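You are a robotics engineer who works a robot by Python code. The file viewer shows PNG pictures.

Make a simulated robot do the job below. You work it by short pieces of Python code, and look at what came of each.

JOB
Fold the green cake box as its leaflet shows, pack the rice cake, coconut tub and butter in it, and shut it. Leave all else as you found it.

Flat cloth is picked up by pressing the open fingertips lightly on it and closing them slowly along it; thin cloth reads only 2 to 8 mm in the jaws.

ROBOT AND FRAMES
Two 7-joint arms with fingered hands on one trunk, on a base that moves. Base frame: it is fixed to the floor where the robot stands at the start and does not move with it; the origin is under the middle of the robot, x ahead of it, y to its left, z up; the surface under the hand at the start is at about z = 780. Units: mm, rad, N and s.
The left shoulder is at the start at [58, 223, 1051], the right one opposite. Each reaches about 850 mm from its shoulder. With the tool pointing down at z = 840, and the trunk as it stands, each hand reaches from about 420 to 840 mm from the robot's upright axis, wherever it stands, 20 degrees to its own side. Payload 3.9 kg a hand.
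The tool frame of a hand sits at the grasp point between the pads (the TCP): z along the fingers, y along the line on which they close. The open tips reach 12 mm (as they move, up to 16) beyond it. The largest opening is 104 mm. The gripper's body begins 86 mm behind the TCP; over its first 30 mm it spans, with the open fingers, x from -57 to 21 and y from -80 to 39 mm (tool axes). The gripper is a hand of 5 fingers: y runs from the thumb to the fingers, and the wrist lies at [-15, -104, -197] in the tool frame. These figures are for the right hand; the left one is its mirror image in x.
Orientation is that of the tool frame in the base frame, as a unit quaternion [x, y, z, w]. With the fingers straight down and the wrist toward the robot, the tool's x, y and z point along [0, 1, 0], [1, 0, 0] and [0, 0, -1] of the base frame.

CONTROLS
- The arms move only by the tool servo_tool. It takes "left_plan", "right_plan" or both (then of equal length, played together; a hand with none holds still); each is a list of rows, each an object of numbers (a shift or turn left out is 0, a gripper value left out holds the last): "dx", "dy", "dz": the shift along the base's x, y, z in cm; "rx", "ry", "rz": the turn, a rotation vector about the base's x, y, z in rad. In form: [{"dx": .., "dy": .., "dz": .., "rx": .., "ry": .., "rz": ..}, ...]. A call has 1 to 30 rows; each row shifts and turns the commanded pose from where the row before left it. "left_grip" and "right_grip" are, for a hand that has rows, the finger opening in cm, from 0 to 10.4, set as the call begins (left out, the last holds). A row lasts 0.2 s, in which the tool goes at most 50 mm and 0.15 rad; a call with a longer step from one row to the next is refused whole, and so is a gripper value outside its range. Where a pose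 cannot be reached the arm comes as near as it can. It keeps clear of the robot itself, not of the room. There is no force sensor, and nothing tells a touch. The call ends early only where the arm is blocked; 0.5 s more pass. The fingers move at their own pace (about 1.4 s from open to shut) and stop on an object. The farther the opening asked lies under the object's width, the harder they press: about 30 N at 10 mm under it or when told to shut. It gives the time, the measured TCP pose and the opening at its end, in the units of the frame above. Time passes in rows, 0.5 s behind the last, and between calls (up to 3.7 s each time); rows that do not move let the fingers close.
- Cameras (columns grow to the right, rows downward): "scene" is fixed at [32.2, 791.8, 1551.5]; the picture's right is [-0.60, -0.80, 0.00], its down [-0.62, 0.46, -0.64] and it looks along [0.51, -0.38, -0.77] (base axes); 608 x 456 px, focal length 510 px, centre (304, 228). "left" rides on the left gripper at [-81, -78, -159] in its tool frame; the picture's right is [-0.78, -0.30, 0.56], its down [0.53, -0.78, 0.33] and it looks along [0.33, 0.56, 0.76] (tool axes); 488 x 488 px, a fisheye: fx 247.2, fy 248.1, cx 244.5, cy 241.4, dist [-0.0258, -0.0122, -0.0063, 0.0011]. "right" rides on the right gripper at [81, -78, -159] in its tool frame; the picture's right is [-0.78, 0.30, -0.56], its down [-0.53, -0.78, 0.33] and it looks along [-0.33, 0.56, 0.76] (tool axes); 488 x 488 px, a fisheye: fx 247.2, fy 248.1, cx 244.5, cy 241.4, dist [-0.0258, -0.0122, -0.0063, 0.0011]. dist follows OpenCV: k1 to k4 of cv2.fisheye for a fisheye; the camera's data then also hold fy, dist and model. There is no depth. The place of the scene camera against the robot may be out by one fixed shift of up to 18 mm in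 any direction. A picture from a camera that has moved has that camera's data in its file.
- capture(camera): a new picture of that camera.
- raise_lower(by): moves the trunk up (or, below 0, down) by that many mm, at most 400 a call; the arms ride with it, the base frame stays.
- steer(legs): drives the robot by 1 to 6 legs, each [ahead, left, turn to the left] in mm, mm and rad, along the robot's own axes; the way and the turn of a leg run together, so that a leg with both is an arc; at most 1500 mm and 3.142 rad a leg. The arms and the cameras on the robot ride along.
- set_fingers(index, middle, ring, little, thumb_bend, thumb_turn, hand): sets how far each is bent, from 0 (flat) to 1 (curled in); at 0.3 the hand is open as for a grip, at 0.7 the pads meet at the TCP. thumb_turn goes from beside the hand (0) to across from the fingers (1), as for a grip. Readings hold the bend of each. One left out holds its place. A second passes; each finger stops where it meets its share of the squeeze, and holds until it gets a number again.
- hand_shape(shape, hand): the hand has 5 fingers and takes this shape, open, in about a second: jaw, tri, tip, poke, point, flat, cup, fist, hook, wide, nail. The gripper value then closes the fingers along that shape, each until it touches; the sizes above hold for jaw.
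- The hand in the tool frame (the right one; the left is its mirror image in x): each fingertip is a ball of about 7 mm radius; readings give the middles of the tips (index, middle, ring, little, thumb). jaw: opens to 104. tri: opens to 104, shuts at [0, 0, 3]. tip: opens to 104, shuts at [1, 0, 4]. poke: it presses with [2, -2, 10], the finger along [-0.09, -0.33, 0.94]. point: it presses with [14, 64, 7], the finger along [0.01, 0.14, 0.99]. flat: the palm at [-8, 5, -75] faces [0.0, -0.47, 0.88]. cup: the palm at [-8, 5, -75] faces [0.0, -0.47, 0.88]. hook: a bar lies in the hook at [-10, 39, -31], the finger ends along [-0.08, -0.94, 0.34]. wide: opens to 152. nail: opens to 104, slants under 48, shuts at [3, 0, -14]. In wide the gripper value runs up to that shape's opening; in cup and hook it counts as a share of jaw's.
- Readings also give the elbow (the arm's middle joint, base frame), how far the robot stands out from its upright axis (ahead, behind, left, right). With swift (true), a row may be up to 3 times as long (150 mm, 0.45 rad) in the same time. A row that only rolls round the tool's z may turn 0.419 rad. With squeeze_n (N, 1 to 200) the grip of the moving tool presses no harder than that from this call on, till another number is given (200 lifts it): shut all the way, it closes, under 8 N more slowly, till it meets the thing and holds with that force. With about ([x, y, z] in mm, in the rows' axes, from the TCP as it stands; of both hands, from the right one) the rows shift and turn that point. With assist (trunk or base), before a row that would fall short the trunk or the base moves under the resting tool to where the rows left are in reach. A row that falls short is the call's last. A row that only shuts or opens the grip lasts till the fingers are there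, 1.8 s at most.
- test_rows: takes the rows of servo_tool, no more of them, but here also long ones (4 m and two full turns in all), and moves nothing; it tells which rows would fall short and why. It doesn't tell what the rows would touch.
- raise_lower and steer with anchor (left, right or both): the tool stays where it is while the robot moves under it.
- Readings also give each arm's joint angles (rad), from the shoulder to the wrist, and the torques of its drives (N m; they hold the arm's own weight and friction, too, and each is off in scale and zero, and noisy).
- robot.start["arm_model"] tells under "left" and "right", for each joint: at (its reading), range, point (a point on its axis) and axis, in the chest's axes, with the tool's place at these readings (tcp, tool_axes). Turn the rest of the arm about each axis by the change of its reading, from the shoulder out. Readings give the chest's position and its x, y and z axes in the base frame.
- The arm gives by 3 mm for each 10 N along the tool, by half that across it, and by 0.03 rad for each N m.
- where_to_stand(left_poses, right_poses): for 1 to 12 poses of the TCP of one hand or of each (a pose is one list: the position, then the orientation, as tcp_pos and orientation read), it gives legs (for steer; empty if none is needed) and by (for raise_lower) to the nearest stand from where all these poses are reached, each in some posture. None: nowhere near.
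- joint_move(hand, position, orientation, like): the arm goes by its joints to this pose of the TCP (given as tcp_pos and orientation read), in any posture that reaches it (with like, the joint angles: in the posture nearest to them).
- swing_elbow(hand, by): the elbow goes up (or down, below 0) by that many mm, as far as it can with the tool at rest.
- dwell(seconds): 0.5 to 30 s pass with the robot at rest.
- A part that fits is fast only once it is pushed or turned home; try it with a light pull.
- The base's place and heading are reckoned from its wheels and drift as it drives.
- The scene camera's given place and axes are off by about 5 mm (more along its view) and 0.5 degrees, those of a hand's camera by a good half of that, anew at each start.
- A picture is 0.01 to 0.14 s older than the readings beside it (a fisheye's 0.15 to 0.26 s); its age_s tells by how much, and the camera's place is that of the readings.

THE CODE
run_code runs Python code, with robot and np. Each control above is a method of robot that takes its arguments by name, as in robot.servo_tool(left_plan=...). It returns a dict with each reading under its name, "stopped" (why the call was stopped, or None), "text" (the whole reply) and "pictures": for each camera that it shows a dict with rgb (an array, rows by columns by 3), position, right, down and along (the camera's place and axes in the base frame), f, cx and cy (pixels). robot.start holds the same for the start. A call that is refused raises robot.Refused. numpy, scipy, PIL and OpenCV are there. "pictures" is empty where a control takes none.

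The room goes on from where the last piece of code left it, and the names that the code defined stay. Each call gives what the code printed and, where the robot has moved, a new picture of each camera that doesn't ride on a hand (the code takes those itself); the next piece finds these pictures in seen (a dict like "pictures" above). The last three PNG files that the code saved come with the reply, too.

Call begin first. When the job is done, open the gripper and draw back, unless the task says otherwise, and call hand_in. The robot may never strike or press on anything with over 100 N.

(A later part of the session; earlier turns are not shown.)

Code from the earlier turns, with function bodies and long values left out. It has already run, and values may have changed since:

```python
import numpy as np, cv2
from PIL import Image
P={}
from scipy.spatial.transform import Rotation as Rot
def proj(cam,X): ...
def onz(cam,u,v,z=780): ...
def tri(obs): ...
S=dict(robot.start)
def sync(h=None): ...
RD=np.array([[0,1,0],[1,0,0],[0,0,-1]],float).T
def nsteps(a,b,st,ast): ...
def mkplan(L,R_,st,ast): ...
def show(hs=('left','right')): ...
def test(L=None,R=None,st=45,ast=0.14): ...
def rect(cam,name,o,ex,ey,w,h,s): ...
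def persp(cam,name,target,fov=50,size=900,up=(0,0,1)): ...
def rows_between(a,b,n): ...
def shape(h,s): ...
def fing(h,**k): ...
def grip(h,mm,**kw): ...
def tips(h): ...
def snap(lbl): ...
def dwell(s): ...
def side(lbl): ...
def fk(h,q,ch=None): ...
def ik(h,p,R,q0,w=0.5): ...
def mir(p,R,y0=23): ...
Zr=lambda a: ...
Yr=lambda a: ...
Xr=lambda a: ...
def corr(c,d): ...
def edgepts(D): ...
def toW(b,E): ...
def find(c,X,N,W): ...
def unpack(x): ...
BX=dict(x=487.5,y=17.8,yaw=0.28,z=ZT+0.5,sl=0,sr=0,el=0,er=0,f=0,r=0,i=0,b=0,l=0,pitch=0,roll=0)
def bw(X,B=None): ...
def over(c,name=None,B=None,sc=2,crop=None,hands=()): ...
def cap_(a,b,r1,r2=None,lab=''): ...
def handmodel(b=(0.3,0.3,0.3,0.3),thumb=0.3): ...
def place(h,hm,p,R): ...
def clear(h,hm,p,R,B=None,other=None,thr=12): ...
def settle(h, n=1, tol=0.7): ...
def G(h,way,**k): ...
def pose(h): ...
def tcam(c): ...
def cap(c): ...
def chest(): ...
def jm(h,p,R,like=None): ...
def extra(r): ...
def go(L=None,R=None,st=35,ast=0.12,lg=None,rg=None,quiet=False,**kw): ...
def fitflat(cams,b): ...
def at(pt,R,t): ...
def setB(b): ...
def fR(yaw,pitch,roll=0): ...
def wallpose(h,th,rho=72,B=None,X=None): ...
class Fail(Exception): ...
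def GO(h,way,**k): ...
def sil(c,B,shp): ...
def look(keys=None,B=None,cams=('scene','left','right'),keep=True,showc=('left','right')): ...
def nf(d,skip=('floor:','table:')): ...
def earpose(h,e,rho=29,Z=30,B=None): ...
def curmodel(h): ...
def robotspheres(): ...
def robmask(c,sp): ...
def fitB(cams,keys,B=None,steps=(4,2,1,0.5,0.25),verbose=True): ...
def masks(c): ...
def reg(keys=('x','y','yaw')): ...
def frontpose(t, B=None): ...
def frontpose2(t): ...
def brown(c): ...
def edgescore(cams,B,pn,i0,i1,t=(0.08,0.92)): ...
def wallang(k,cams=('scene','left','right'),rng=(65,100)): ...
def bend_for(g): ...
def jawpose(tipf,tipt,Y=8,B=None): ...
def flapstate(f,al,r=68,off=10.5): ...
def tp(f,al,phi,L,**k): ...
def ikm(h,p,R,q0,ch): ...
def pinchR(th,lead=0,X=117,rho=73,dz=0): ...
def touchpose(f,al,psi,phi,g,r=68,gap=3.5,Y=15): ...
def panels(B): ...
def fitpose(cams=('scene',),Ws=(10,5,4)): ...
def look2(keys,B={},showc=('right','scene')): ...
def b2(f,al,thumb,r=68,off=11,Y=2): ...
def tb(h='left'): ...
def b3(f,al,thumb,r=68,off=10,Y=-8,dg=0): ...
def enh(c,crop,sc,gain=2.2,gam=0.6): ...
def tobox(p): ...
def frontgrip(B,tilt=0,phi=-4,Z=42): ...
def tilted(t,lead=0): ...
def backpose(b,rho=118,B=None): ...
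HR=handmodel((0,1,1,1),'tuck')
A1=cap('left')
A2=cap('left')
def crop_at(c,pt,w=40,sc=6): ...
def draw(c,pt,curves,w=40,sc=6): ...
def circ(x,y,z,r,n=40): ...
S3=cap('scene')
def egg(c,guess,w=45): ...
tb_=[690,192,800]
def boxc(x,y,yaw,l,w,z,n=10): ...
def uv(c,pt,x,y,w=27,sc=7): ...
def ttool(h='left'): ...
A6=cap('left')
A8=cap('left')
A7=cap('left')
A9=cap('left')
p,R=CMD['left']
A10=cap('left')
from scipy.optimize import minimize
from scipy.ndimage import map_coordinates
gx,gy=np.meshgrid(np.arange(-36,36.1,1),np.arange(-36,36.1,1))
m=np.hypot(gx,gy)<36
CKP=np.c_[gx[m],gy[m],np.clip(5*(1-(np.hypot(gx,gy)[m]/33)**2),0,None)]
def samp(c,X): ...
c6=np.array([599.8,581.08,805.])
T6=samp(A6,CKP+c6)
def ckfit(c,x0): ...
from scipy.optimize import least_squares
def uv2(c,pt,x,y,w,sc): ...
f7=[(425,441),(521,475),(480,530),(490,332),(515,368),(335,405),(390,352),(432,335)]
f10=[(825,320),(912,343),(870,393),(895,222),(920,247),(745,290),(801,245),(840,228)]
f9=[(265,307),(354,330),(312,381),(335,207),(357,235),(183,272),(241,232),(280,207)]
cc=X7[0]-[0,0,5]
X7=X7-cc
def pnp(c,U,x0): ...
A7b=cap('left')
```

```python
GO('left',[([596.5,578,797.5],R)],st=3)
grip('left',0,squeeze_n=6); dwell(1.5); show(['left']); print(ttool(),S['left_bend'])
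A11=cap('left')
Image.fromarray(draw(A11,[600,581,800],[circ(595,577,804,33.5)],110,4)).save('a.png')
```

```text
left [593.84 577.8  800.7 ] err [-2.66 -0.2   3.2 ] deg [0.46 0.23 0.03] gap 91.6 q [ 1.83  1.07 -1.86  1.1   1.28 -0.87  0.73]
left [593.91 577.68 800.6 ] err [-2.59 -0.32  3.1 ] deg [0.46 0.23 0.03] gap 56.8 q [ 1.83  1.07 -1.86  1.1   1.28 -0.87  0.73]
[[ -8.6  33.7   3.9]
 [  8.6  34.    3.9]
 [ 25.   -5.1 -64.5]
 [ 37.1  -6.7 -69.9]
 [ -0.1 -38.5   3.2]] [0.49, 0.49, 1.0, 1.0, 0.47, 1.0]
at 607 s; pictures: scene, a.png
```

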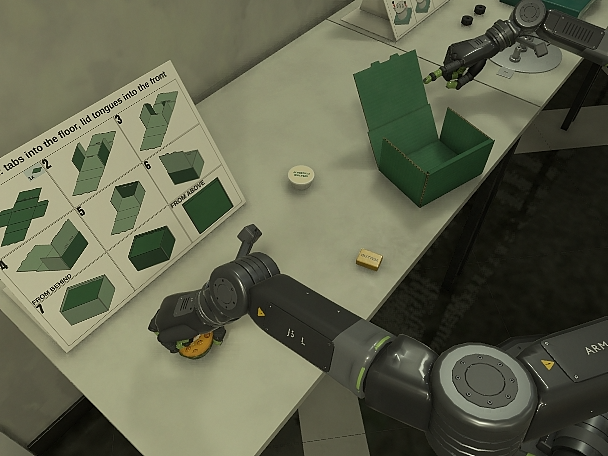

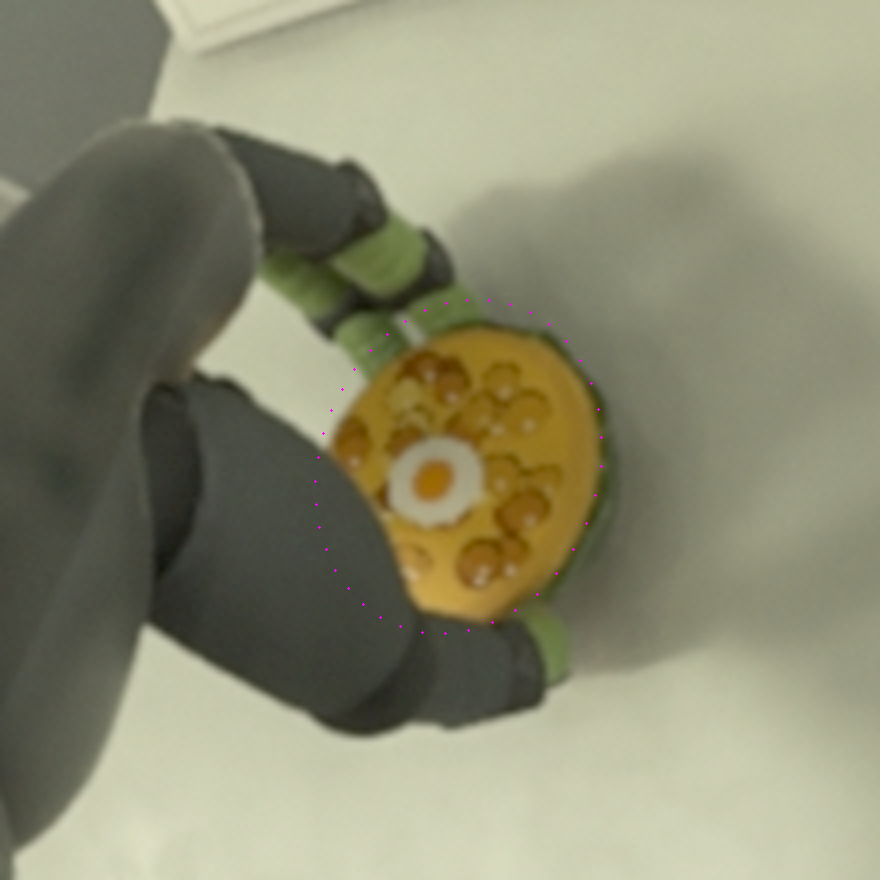

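```python
f11=[(433,481),(523,510),(481,563),(503,382),(527,412),(352,442),(406,398),(452,385)]
U11=np.array([uv2(A11,[600,581,800],x,y,110,4) for x,y in f11])
print(pnp(A11,U11,[595,577,805,0,0,0]))
sync('left'); p,R=pose('left')
GO('left',[(p+[0,0,22],R)],st=5); dwell(1.5); print(ttool(),S['left_bend'])
A12=cap('left')
def track(c0,c1,U):
    g0=cv2.cvtColor(c0['rgb'].astype(np.uint8),cv2.COLOR_RGB2GRAY).astype(float); g1=cv2.cvtColor(c1['rgb'].astype(np.uint8),cv2.COLOR_RGB2GRAY).astype(float)
    u=U.mean(0).astype(int); sl=(slice(u[1]-20,u[1]+20),slice(u[0]-20,u[0]+20)); g1=g1*g0[sl].mean()/g1[sl].mean()
    o,st,er=cv2.calcOpticalFlowPyrLK(np.clip(g0*1.5,0,255).astype(np.uint8),np.clip(g1*1.5,0,255).astype(np.uint8),U.astype(np.float32),None,winSize=(13,13),maxLevel=1); return o
U12=track(A11,A12,U11); print(np.round(U12-U11,1))
print(pnp(A12,U12,[595,577,825,0,0,0]))
Image.fromarray(draw(A12,[600,581,822],[],110,4)).save('a.png')
```

```text
(array([590.83, 578.39, 799.99,   0.14,   8.67,   0.12]), np.float64(0.3966321188655524))
left [595.29 578.27 820.6 ] err [ 1.38  0.58 -2.  ] deg [0. 0. 0.] gap 52.7 q [ 1.87  1.07 -1.84  1.1   1.28 -0.92  0.71]
[[ -9.   32.    3.7]
 [  8.7  33.1   2.6]
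 [ 24.7  -4.4 -65.4]
 [ 35.4  -5.4 -70.1]
 [ -0.2 -35.7   2.8]] [0.51, 0.51, 1.0, 1.0, 0.5, 1.0]
[[-0.5 -0.4]
 [-1.2 -1.7]
 [-0.8 -1.8]
 [-0.4  0.1]
 [-0.7 -0.1]
 [ 0.4  1.3]
 [-0.1  1.3]
 [-0.6  0.5]]
(array([591.5 , 581.34, 817.75,  -1.35,  12.29,   2.  ]), np.float64(0.3542282224133775))
at 610 s; pictures: scene, a.png
```

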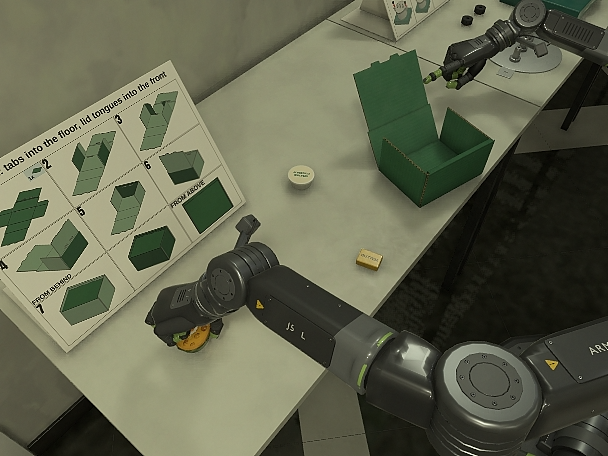

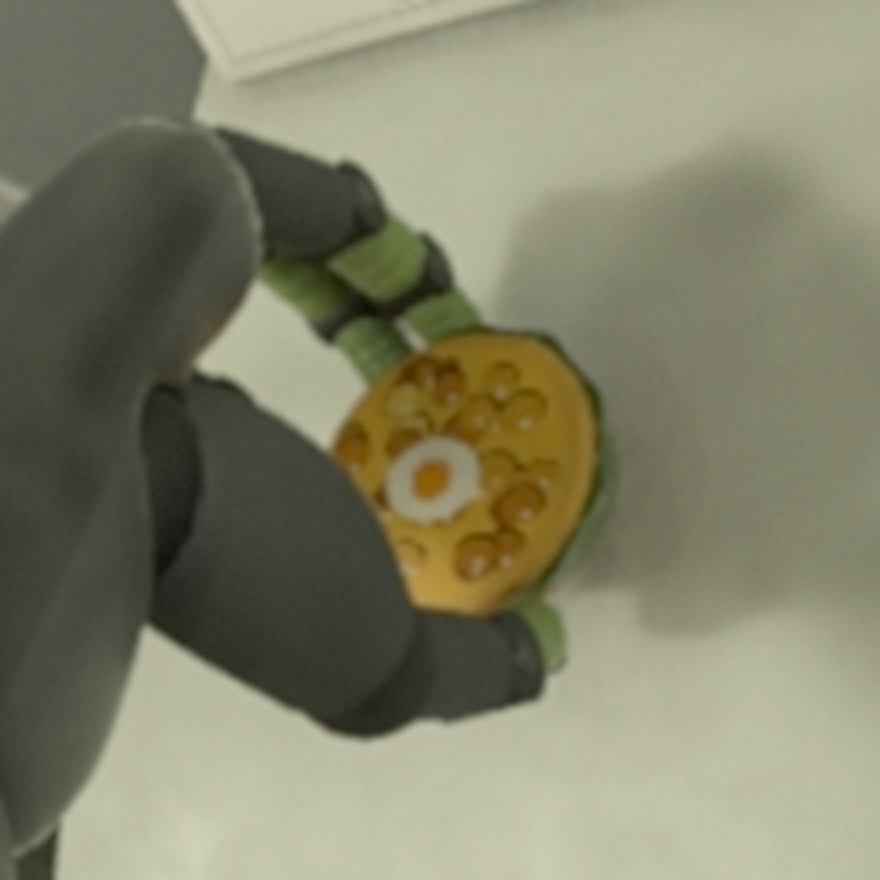

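```python
GO('left',[(p+[0,0,7],R)],st=5)
r=grip('left',0,squeeze_n=3); 
for k in range(3):
    dwell(1.0); print(S['left_finger_gap'],ttool()[[0,1,4]].tolist())
A13=cap('left'); U13=track(A12,A13,U12)
print(pnp(A13,U13,[595,577,810,0,0,0]))
Image.fromarray(draw(A13,[600,581,807],[],110,4)).save('a.png')
```

```text
left [597.06 577.52 804.2 ] err [ 3.15 -0.16 -3.4 ] deg [0. 0. 0.] gap 52.4 q [ 1.83  1.07 -1.84  1.1   1.28 -0.89  0.72]
53.6 [[-7.5, 31.4, 3.6], [8.4, 33.7, 4.5], [-0.2, -38.3, 3.0]]
53.6 [[-7.5, 31.4, 3.6], [8.4, 33.7, 4.5], [-0.2, -38.3, 3.0]]
53.6 [[-7.5, 31.4, 3.6], [8.4, 33.7, 4.5], [-0.2, -38.3, 3.0]]
(array([592.53, 580.15, 803.77,  -1.  ,   9.06,   0.94]), np.float64(0.42688694503483937))
at 615 s; pictures: scene, a.png
```

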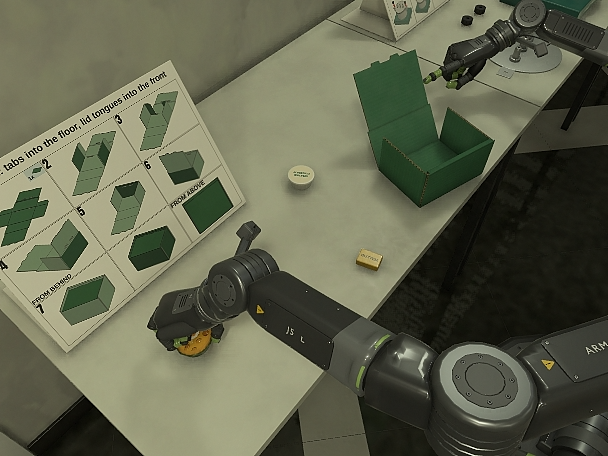

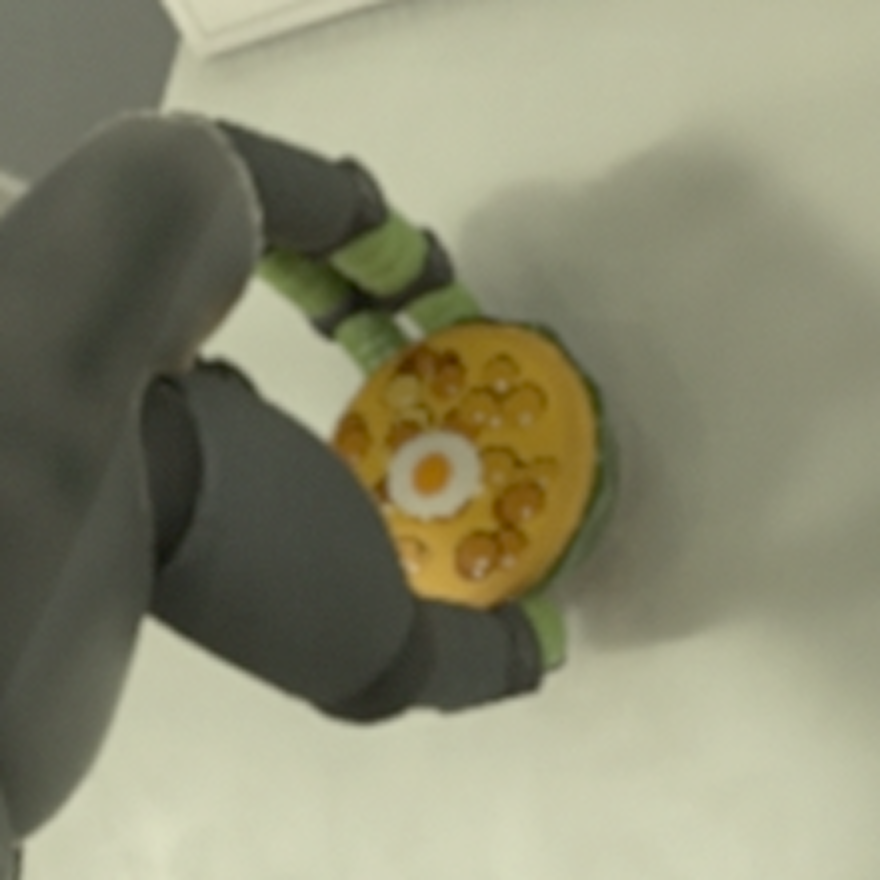

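```python
GO('left',[(p+[0,0,30],R)],st=5); dwell(2.0); print(S['left_finger_gap'],ttool()[[0,1,4]].tolist())
A14=cap('left'); U14=track(A13,A14,U13); print(np.round(U14-U13,1))
# plan
yb=BX['yaw']; Rb=Zr(yb)@RD
HC=handmodel((0.42,0.42,1,1),0.42)
for X in (72,76,80):
    print(X,clear('left',HC,bw([X,-43,20]),Rb,thr=14))
test(L=[([560,450,850],Zr(15)@RD),([500,250,930],Zr(0)@RD),(bw([72,-43,150]),Rb),(bw([76,-43,20]),Rb)])
print(clear('left',HC,bw([72,-43,150]),Rb,thr=40,other=place('right',HR,*pose('right'))))
```

```text
left [594.47 577.03 827.4 ] err [ 0.56 -0.65 -3.2 ] deg [0. 0. 0.] gap 53.6 q [ 1.87  1.07 -1.82  1.11  1.28 -0.94  0.7 ]
53.6 [[-7.5, 31.4, 3.6], [8.4, 33.7, 4.5], [-0.2, -38.3, 3.0]]
[[ 0.  -0. ]
 [ 0.   0.1]
 [ 0.1  0. ]
 [-0.1 -0. ]
 [ 0.1 -0. ]
 [-0.1 -0. ]
 [-0.  -0. ]
 [-0.  -0.1]]
72 {'floor:index_tip': 9, 'floor:middle_tip': 9, 'floor:thumb_tip': 10, 'table:index_tip': 10, 'table:middle_tip': 10, 'table:thumb_tip': 11, 'i:thumb': 12, 'i:thumb_tip': 13, 'b:index_tip': 13, 'b:middle_tip': 13}
76 {'floor:index_tip': 9, 'floor:middle_tip': 9, 'floor:thumb_tip': 10, 'b:index_tip': 10, 'b:middle_tip': 10, 'table:index_tip': 10, 'table:middle_tip': 10, 'table:thumb_tip': 11, 'b:middle': 12, 'b:index': 12}
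80 {'b:index_tip': 6, 'b:middle_tip': 6, 'floor:index_tip': 9, 'floor:middle_tip': 9, 'b:middle': 9, 'b:index': 9, 'floor:thumb_tip': 10, 'table:index_tip': 10, 'table:middle_tip': 10, 'table:thumb_tip': 11}
every row is in reach
left fingertips at the last pose, as now bent (base frame): [[520.0, 59.0, 794.0], [522.0, 76.0, 794.0], [485.0, 95.0, 858.0], [484.0, 107.0, 864.0], [452.0, 72.0, 794.0]]
{}
at 618 s; pictures: scene
```

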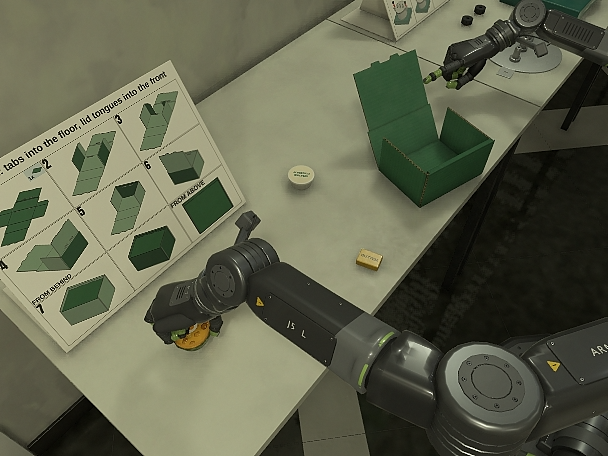

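```python
GO('left',[([560,450,840],Zr(18)@RD),([520,260,860],Zr(0)@RD),([510,180,915],Zr(-8)@RD),(bw([74,-40,135]),Rb)],st=22,ast=0.08)
print(S['left_finger_gap'],ttool()[[0,1,4]].tolist())
B4=look(['x','y','yaw','b'],showc=('left','right'),keep=False)
print(np.round(track(A14,P['left'],U14)-U14,1).mean(0))
```

```text
left [490.95 -45.86 911.  ] err [ 0.04  0.77 -4.8 ] deg [-0.06  0.1   0.04] gap 53.0 q [ 2.06  0.23 -1.7   1.69  1.24 -1.23  1.25]
53.0 [[-9.0, 31.0, 3.7], [8.4, 33.7, 4.5], [-0.2, -38.3, 3.0]]
fit 24852 24415 {'x': 433.0, 'y': 15.4, 'yaw': -18.1, 'b': 55.2}
[-40.59  -0.58]
at 627 s; pictures: scene, l.png, r.png
```

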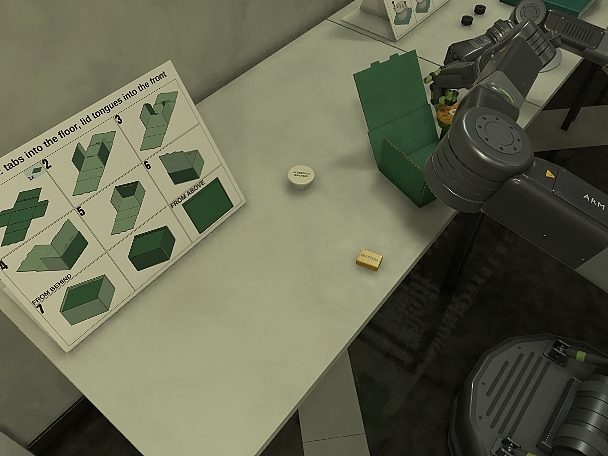

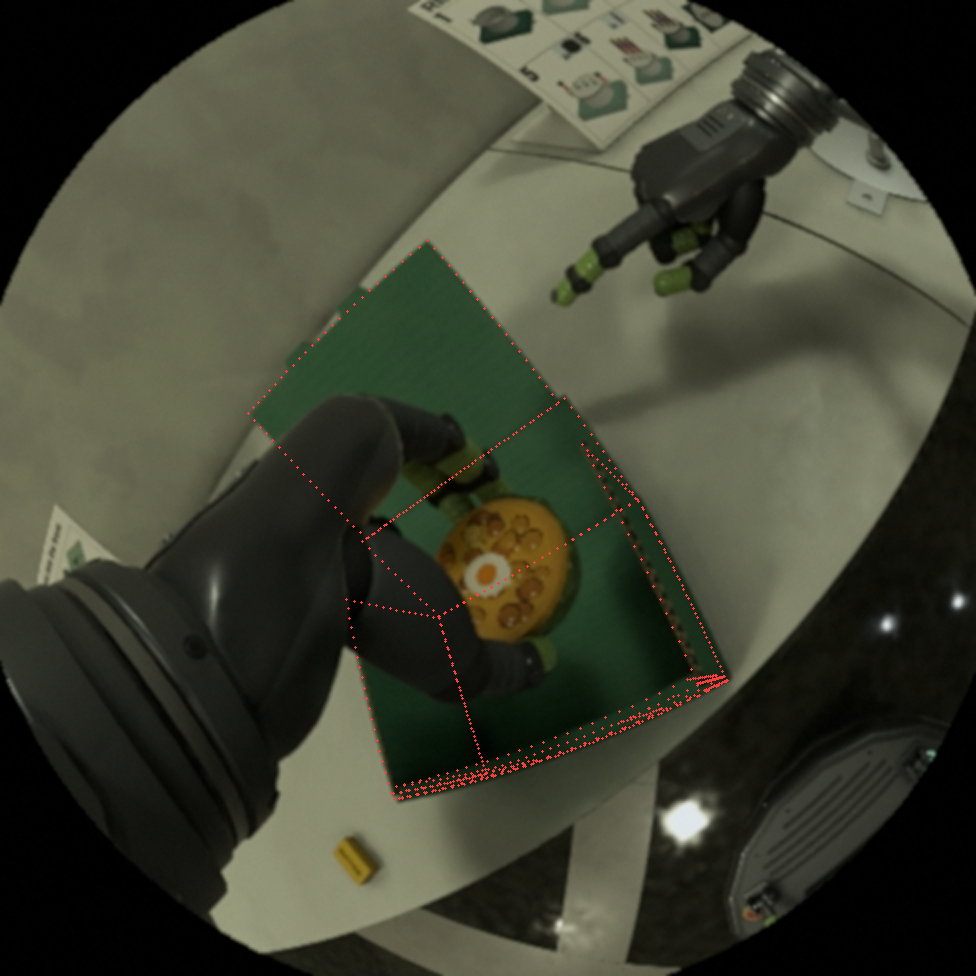

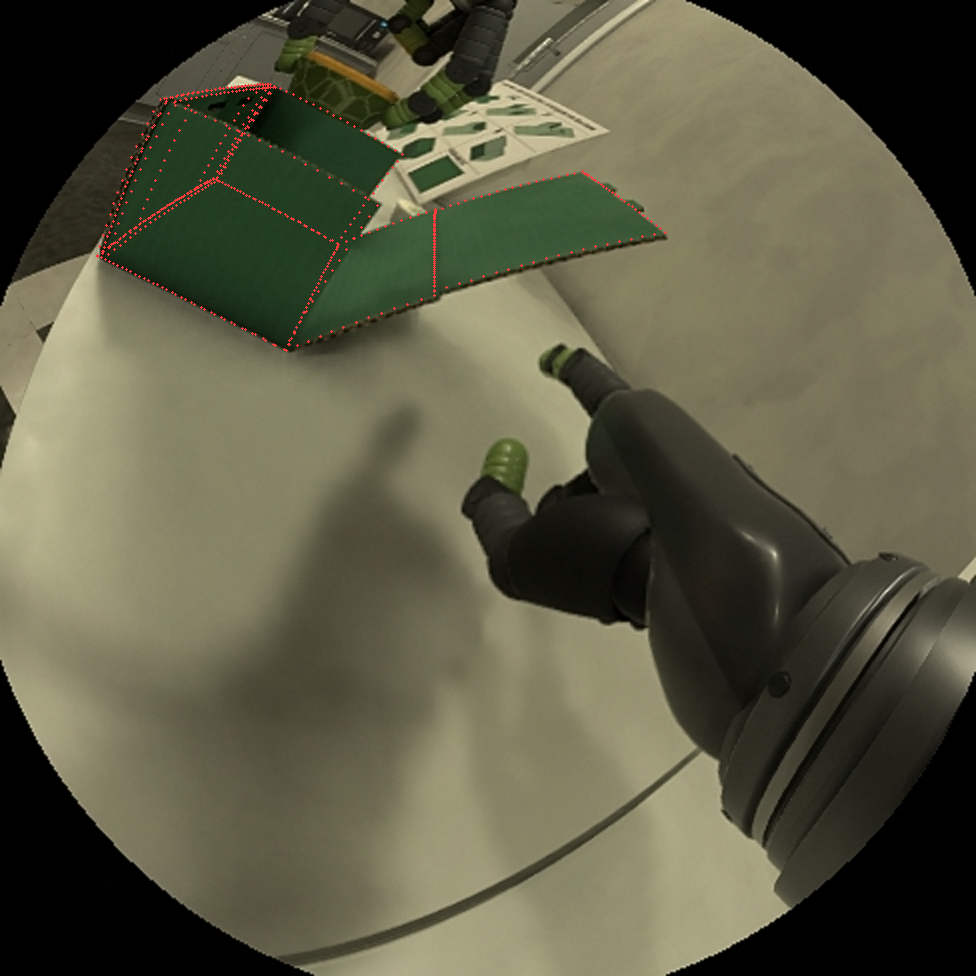

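```python
GO('left',[(bw([75,-42,90]),Rb),(bw([75,-42,40]),Rb)],st=14); settle('left')
print(tobox(pose('left')[0]))
A15=cap('left')
GO('left',[(bw([75,-42,21.5]),Rb)],st=4); print(tobox(pose('left')[0]),ttool()[[0,1,4]].tolist())
A16=cap('left')
Image.fromarray(np.hstack([enh(A15,(170,170,390,390),3),enh(A16,(170,170,390,390),3)])).save('a.png')
over(A16,'l.png')
```

```text
left [492.37 -50.54 816.8 ] err [ 1.13 -1.7  -4.  ] deg [-0.16  0.04 -0.44] gap 53.2 q [ 1.91  0.2  -1.81  1.69  1.04 -1.12  1.36]
[ 76.1 -41.9  39.8]
left [490.86 -47.08 802.  ] err [-0.39  1.77 -0.3 ] deg [-0.21  0.14  0.04] gap 53.2 q [ 1.88  0.2  -1.83  1.7   1.01 -1.12  1.39]
[ 74.08 -40.44  21.2 ] [[-9.0, 31.0, 3.7], [7.5, 31.7, 2.6], [-0.6, -36.7, 3.0]]
at 631 s; pictures: scene, a.png, l.png
```

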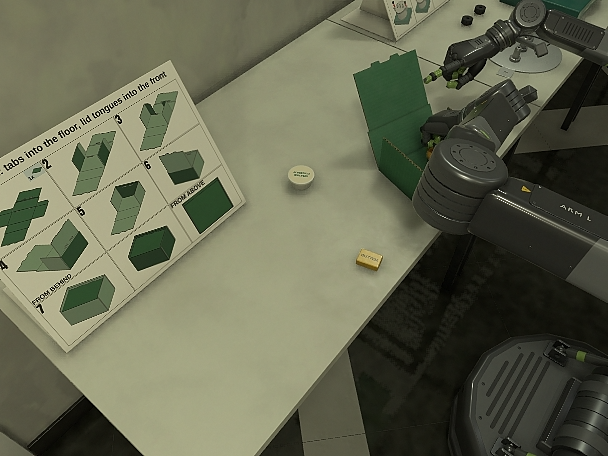

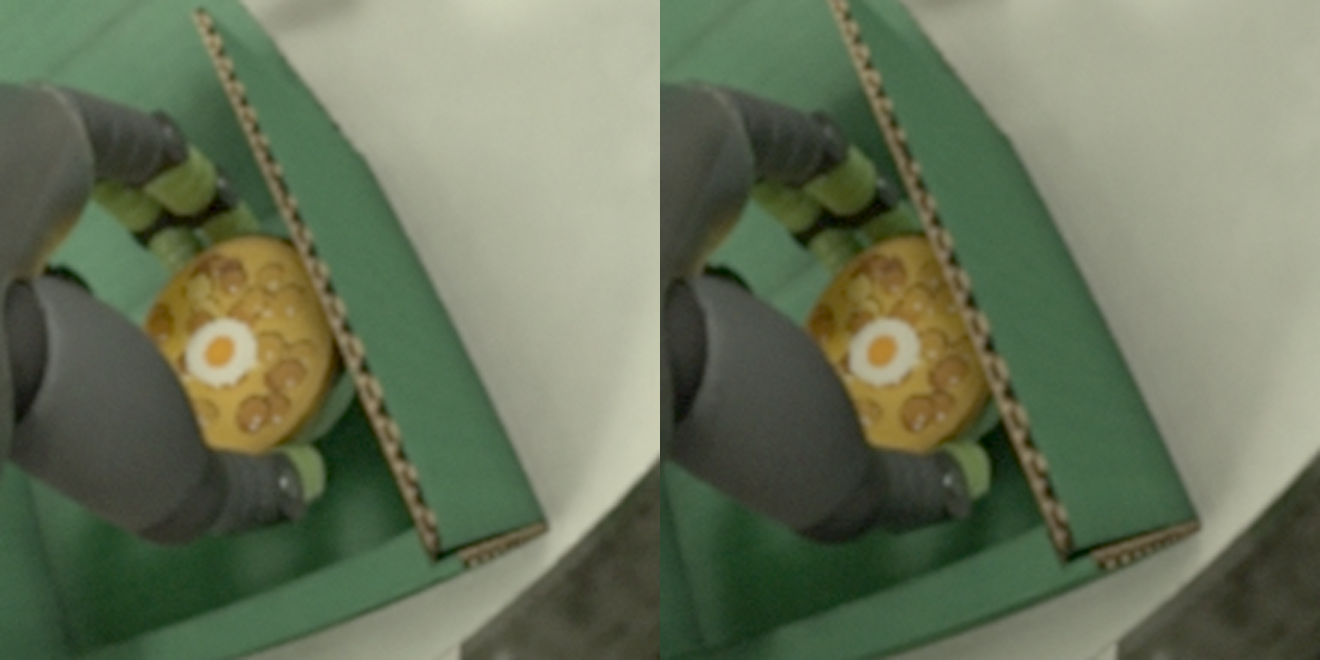

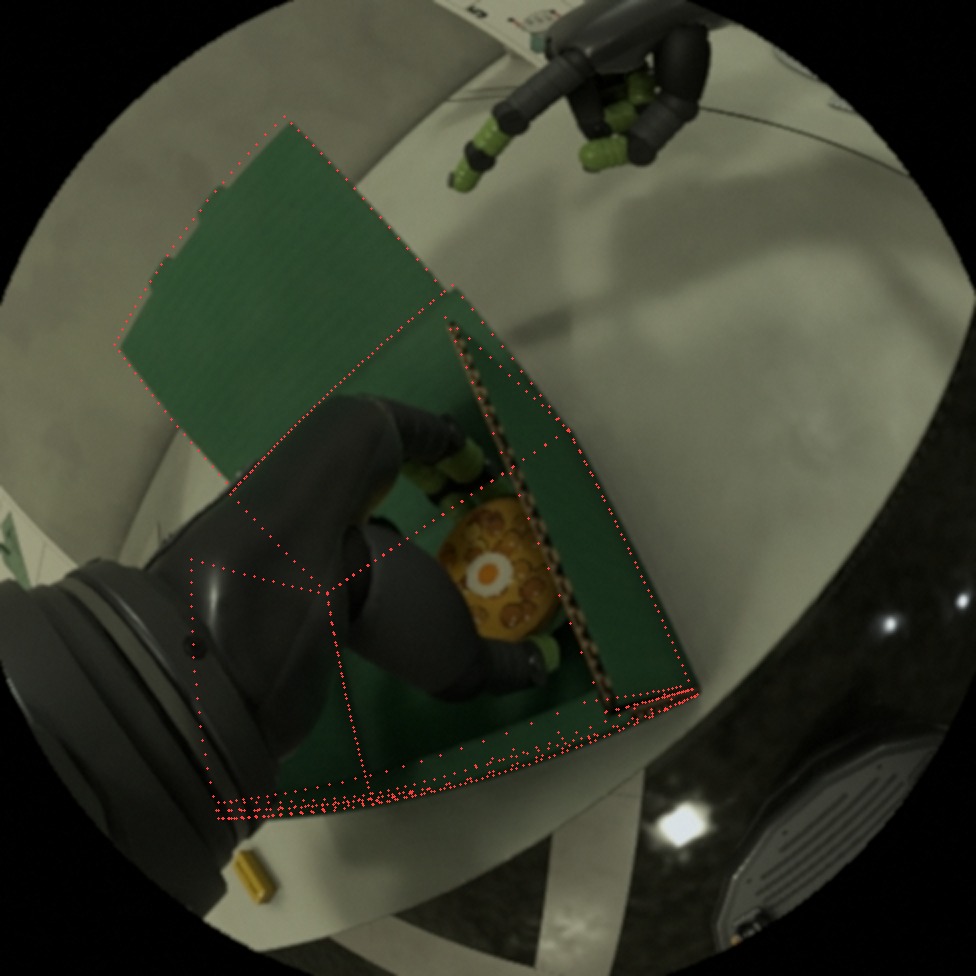

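```python
GO('left',[(bw([75.5,-43.5,19.5]),Rb)],st=2); print(tobox(pose('left')[0]),ttool()[[0,1,4]].tolist())
A16b=cap('left')
grip('left',80); dwell(1.0); print(ttool()[[0,1,4]].tolist())
A17=cap('left')
Image.fromarray(np.hstack([enh(A16b,(170,170,390,390),3),enh(A17,(170,170,390,390),3)])).save('a.png')
```

```text
left [490.57 -49.07 801.3 ] err [-0.68  1.36  1.  ] deg [-0.16  0.04  0.2 ] gap 53.1 q [ 1.87  0.2  -1.83  1.7   1.   -1.12  1.39]
[ 74.43 -42.42  20.5 ] [[-9.0, 31.0, 3.7], [8.6, 32.4, 4.0], [0.4, -36.5, 3.1]]
[[-9.3, 47.3, 4.0], [7.8, 47.0, 4.8], [-0.8, -47.9, 3.3]]
at 634 s; pictures: scene, a.png
```

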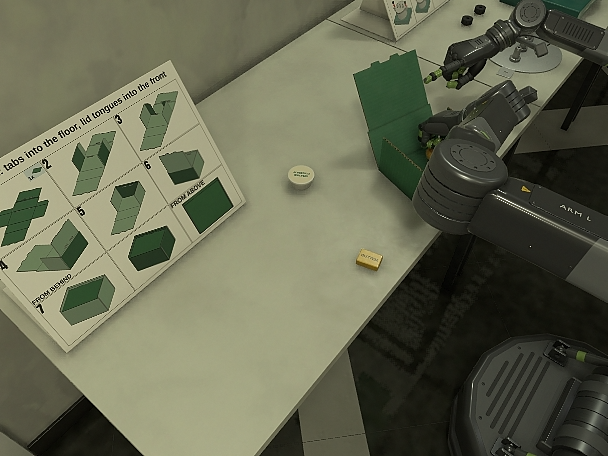

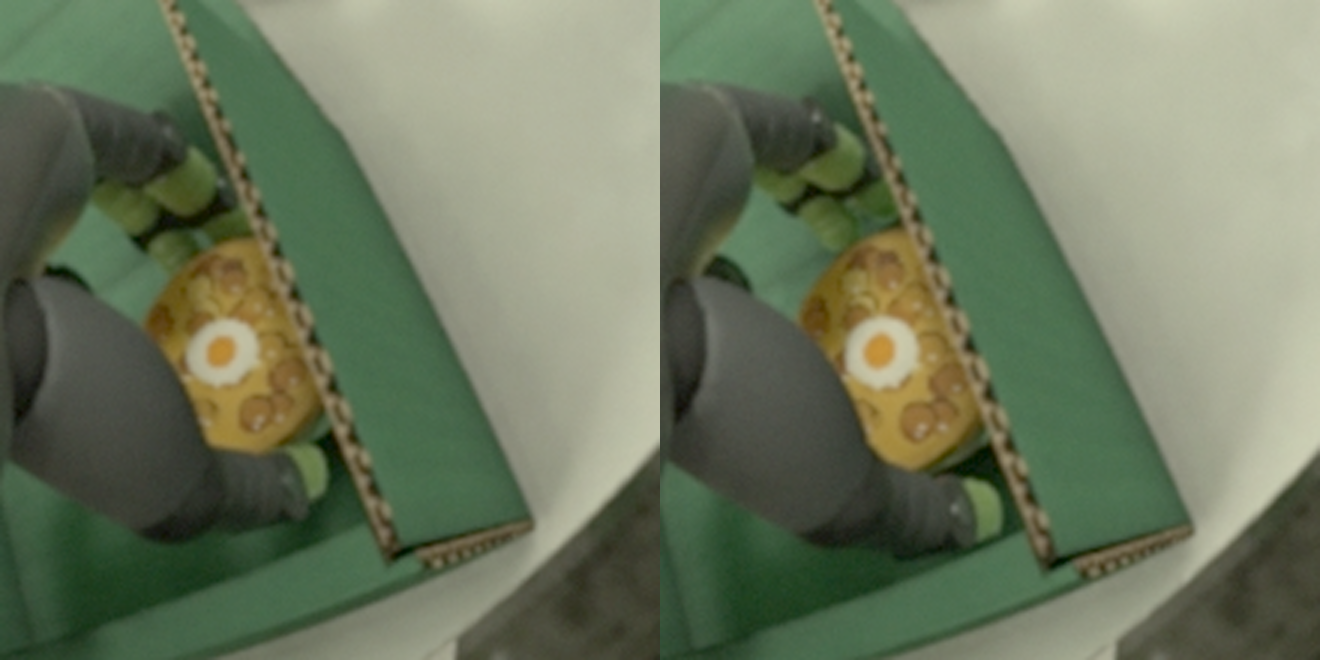

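```python
GO('left',[(bw([74,-42,50]),Rb)],st=8)
GO('left',[(bw([74,-42,135]),Rb),(bw([90,40,140]),Rb)],st=25)
A18=cap('left'); over(A18,'l.png')
Rt=Zr(0)@RD
test(L=[([600,170,925],Rt),([686,190,860],Rt),([686,190,796],Rt)])
GO('left',[([570,175,925],Rt),([660,195,900],Rt),([686,190,850],Rt)],st=30); settle('left')
A19=cap('left'); S6=cap('scene')
cvt=[circ(686,190,804,27),circ(686,190,781,22)]
Image.fromarray(np.hstack([draw(A19,[686,190,800],cvt,100,4)])).save('a.png')
```

```text
left [490.96 -48.75 830.4 ] err [ 0.67 -0.22 -0.4 ] deg [-0.16  0.04  0.04] gap 78.5 q [ 1.92  0.21 -1.8   1.7   1.07 -1.14  1.36]
left [531.94  25.98 918.4 ] err [ 0.97  1.55 -2.4 ] deg [-0.21  0.14  0.04] gap 78.5 q [ 2.05  0.4  -1.7   1.67  1.28 -1.16  1.06]
every row is in reach
left fingertips at the last pose, as now bent (base frame): [[667.0, 353.0, 792.0], [662.0, 370.0, 792.0], [606.0, 373.0, 851.0], [602.0, 383.0, 858.0], [572.0, 339.0, 793.0]]
left [686.21 190.29 852.2 ] err [0.21 0.29 2.2 ] deg [ 0.16 -0.02  0.05] gap 78.5 q [ 1.87  0.45 -1.75  1.09  1.28 -1.    0.78]
at 641 s; pictures: scene, l.png, a.png
```

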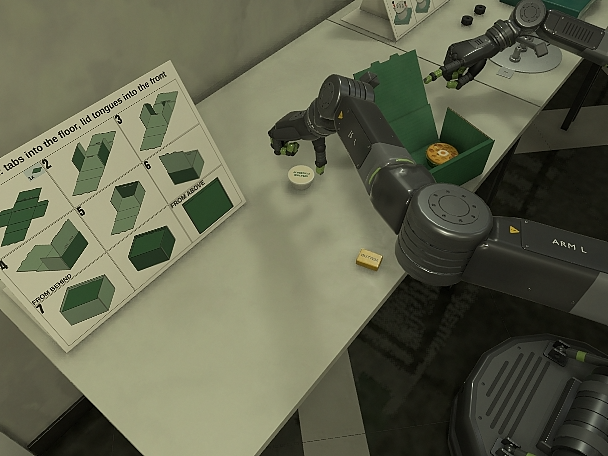

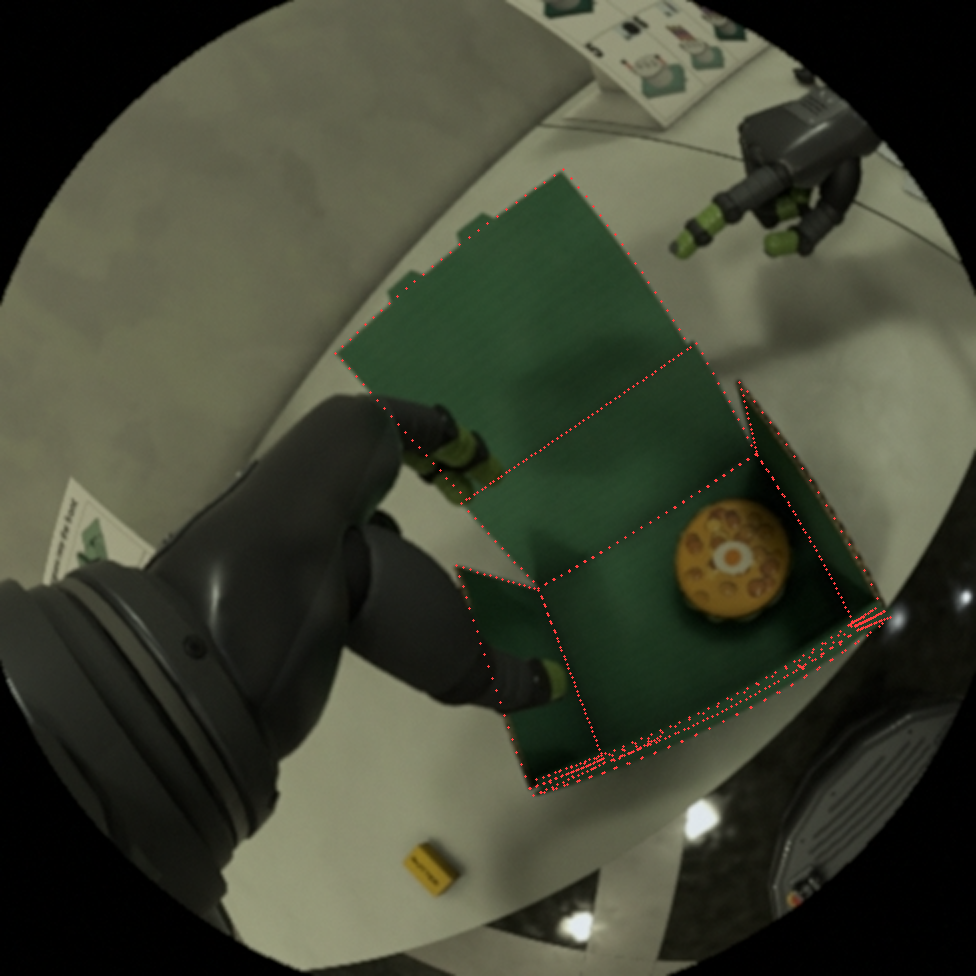

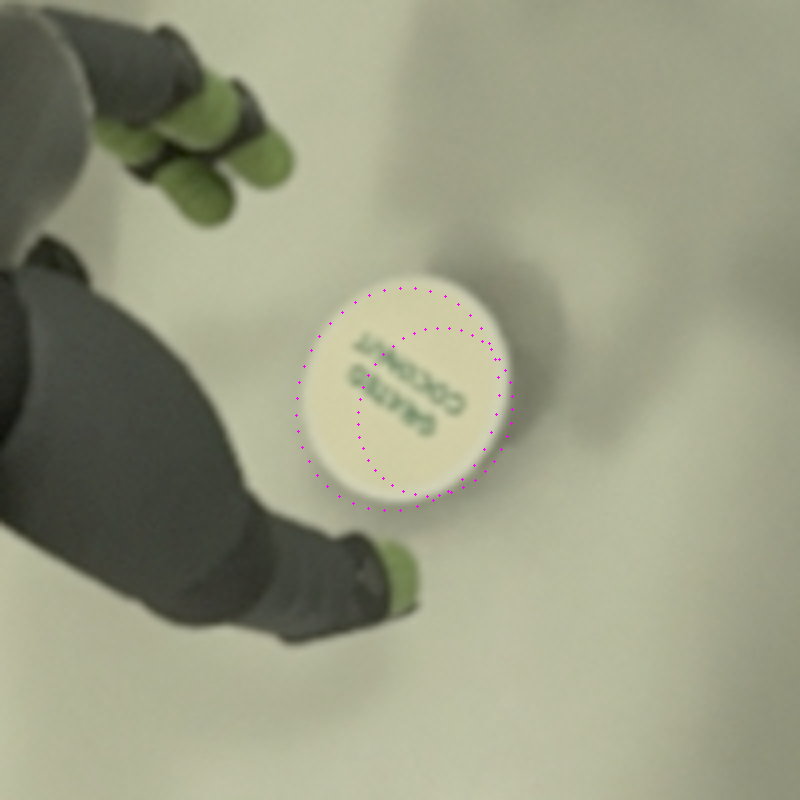

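```python
u=uv2(A19,[686,190,800],407,387,100,4)
t=tri([(A19,*u),uv(S3,tb_,211,186),uv(A1,tb_,588,188),uv(A2,tb_,953,187)]); print(t)
t2=tri([(A19,*u),uv(A1,tb_,588,188),uv(A2,tb_,953,187)]); print(t2)
for z in (802,804,806): print(onz(A19,*u,z))
print('cake in box',tobox(onz(A18,733/2,557/2,812)))
tp=onz(A19,*u,804.5)
GO('left',[([tp[0],tp[1],820],Rt),([tp[0],tp[1],798],Rt)],st=10); settle('left'); show(['left'])
A20=cap('left')
Image.fromarray(draw(A20,[686,190,800],[circ(tp[0],tp[1],804.5,27.5)],100,4)).save('a.png')
```

```text
(array([688.26, 188.23, 799.39]), [array([-0.8,  0.5]), array([-0.8,  0.6]), array([-0.1, -0.8]), array([1.2, 0. ])])
(array([689.98, 188.71, 796.87]), [array([-0.7, -0.4]), array([-0.1, -0.3]), array([0.5, 0.6])])
[687.3  186.35 802.  ]
[686.54 185.62 804.  ]
[685.78 184.89 806.  ]
cake in box [ 72.95 -39.49  31.2 ]
left [686.07 186.82 795.8 ] err [-0.28  1.39 -2.2 ] deg [-0.09 -0.07  0.05] gap 78.5 q [ 1.78  0.44 -1.79  1.08  1.22 -0.91  0.84]
left [687.63 185.61 798.2 ] err [1.27 0.18 0.2 ] deg [-0.02 -0.16  0.14] gap 78.5 q [ 1.78  0.43 -1.78  1.08  1.22 -0.91  0.83]
at 643 s; pictures: scene, a.png
```

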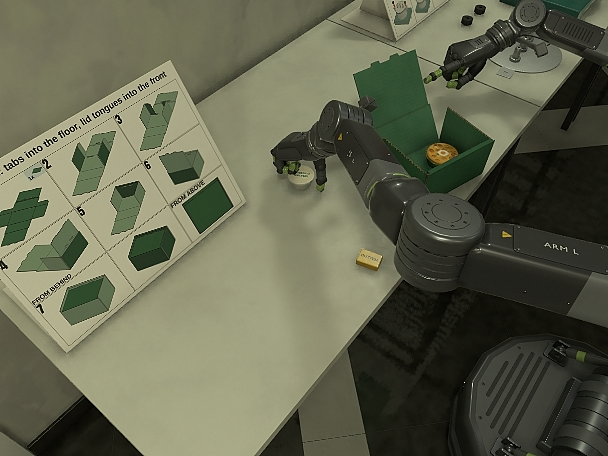

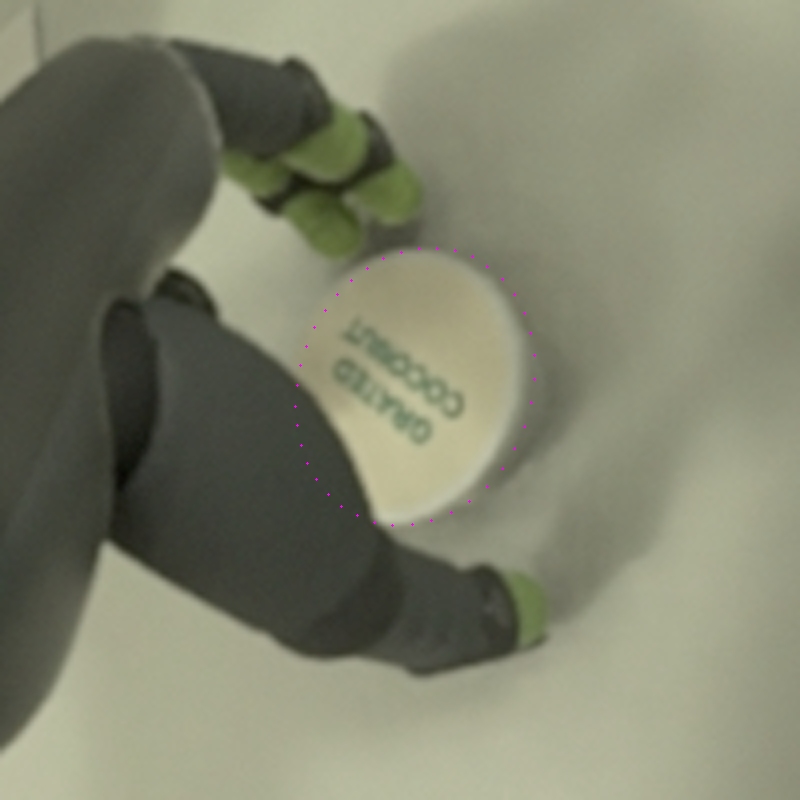

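```python
GO('left',[([tp[0],tp[1]+2,797.5],Rt)],st=10)
grip('left',0,squeeze_n=5); dwell(1.5); show(['left']); print(ttool()[[0,1,4]].tolist()); zt=pose('left')[0][2]
A21=cap('left')
sync('left'); p,R=pose('left'); GO('left',[(p+[0,0,22],R)],st=6); dwell(1.0); print(ttool()[[0,1,4]].tolist())
A22=cap('left')
Image.fromarray(np.hstack([enh(A21,(170,170,370,390),3),enh(A22,(170,170,370,390),3)])).save('a.png')
```

```text
left [687.38 186.7  796.9 ] err [ 1.03 -0.73 -0.6 ] deg [-0.02 -0.16  0.14] gap 78.5 q [ 1.78  0.44 -1.78  1.08  1.22 -0.91  0.83]
left [687.33 186.51 796.6 ] err [ 0.98 -0.93 -0.9 ] deg [-0.02 -0.16  0.14] gap 45.0 q [ 1.78  0.43 -1.78  1.08  1.22 -0.91  0.83]
[[-7.3, 26.9, 3.4], [7.2, 29.3, 3.7], [-0.2, -31.6, 2.8]]
left [687.02 187.31 820.3 ] err [-0.32  0.8   1.7 ] deg [ 0.    0.   -0.09] gap 45.0 q [ 1.81  0.44 -1.76  1.09  1.24 -0.95  0.81]
[[-7.3, 26.9, 3.4], [9.1, 28.8, 3.8], [-1.1, -32.4, 3.4]]
at 649 s; pictures: scene, a.png
```

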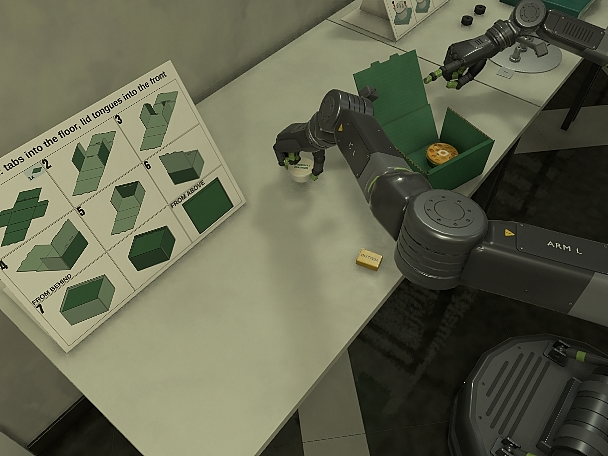

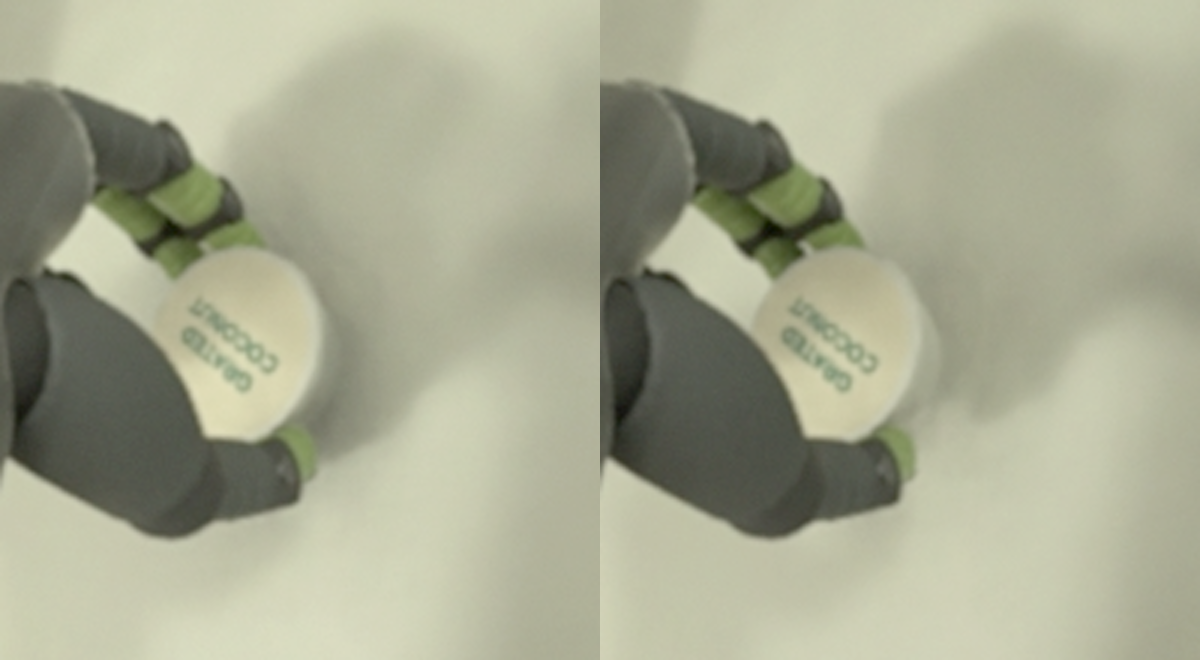

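```python
Rb2=Zr(BX['yaw']-45)@RD
HTb=handmodel((0.46,0.46,1,1),0.46)
tgt=np.array([93,35,20])+Zr(-45)@[2,0,0]
for Z in (20,50,80): print(clear('left',HTb,bw([tgt[0],tgt[1],Z]),Rb2,thr=16))
way=[([650,200,880],Zr(-15)@RD),([580,150,915],Zr(-45)@RD),(bw([tgt[0],tgt[1],130]),Rb2)]
test(L=way+[(bw(tgt),Rb2)])
GO('left',way,st=25,ast=0.09)
GO('left',[(bw([tgt[0],tgt[1],45]),Rb2)],st=14); settle('left'); print(tobox(pose('left')[0]))
A23=cap('left'); over(A23,'l.png')
```

```text
{'b:middle_tip': 1, 'b:middle': 4, 'floor:index_tip': 8, 'floor:middle_tip': 8, 'floor:thumb_tip': 9, 'sl:little_tip': 10, 'table:index_tip': 10, 'table:middle_tip': 10, 'sl:little': 11, 'b:index_tip': 11, 'table:thumb_tip': 11, 'sl:thumb': 14, 'b:index': 14, 'sl:thumb_tip': 16}
{'sl:little': 15, 'sl:thumb': 15, 'sl:little_tip': 15}
{}
every row is in reach
left fingertips at the last pose, as now bent (base frame): [[523.0, 119.0, 798.0], [537.0, 129.0, 798.0], [527.0, 165.0, 866.0], [536.0, 173.0, 871.0], [490.0, 168.0, 799.0]]
left [533.03  17.47 913.6 ] err [-0.15  0.5   2.8 ] deg [0.32 0.27 0.03] gap 43.9 q [ 1.9   0.44 -1.56  1.46  1.75 -1.02 -0.09]
left [532.54  18.42 829.4 ] err [-0.64  1.45  3.6 ] deg [0.32 0.27 0.03] gap 44.2 q [ 1.77  0.45 -1.62  1.49  1.64 -0.88 -0.08]
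[95.19 34.4  41.9 ]
at 655 s; pictures: scene, l.png
```

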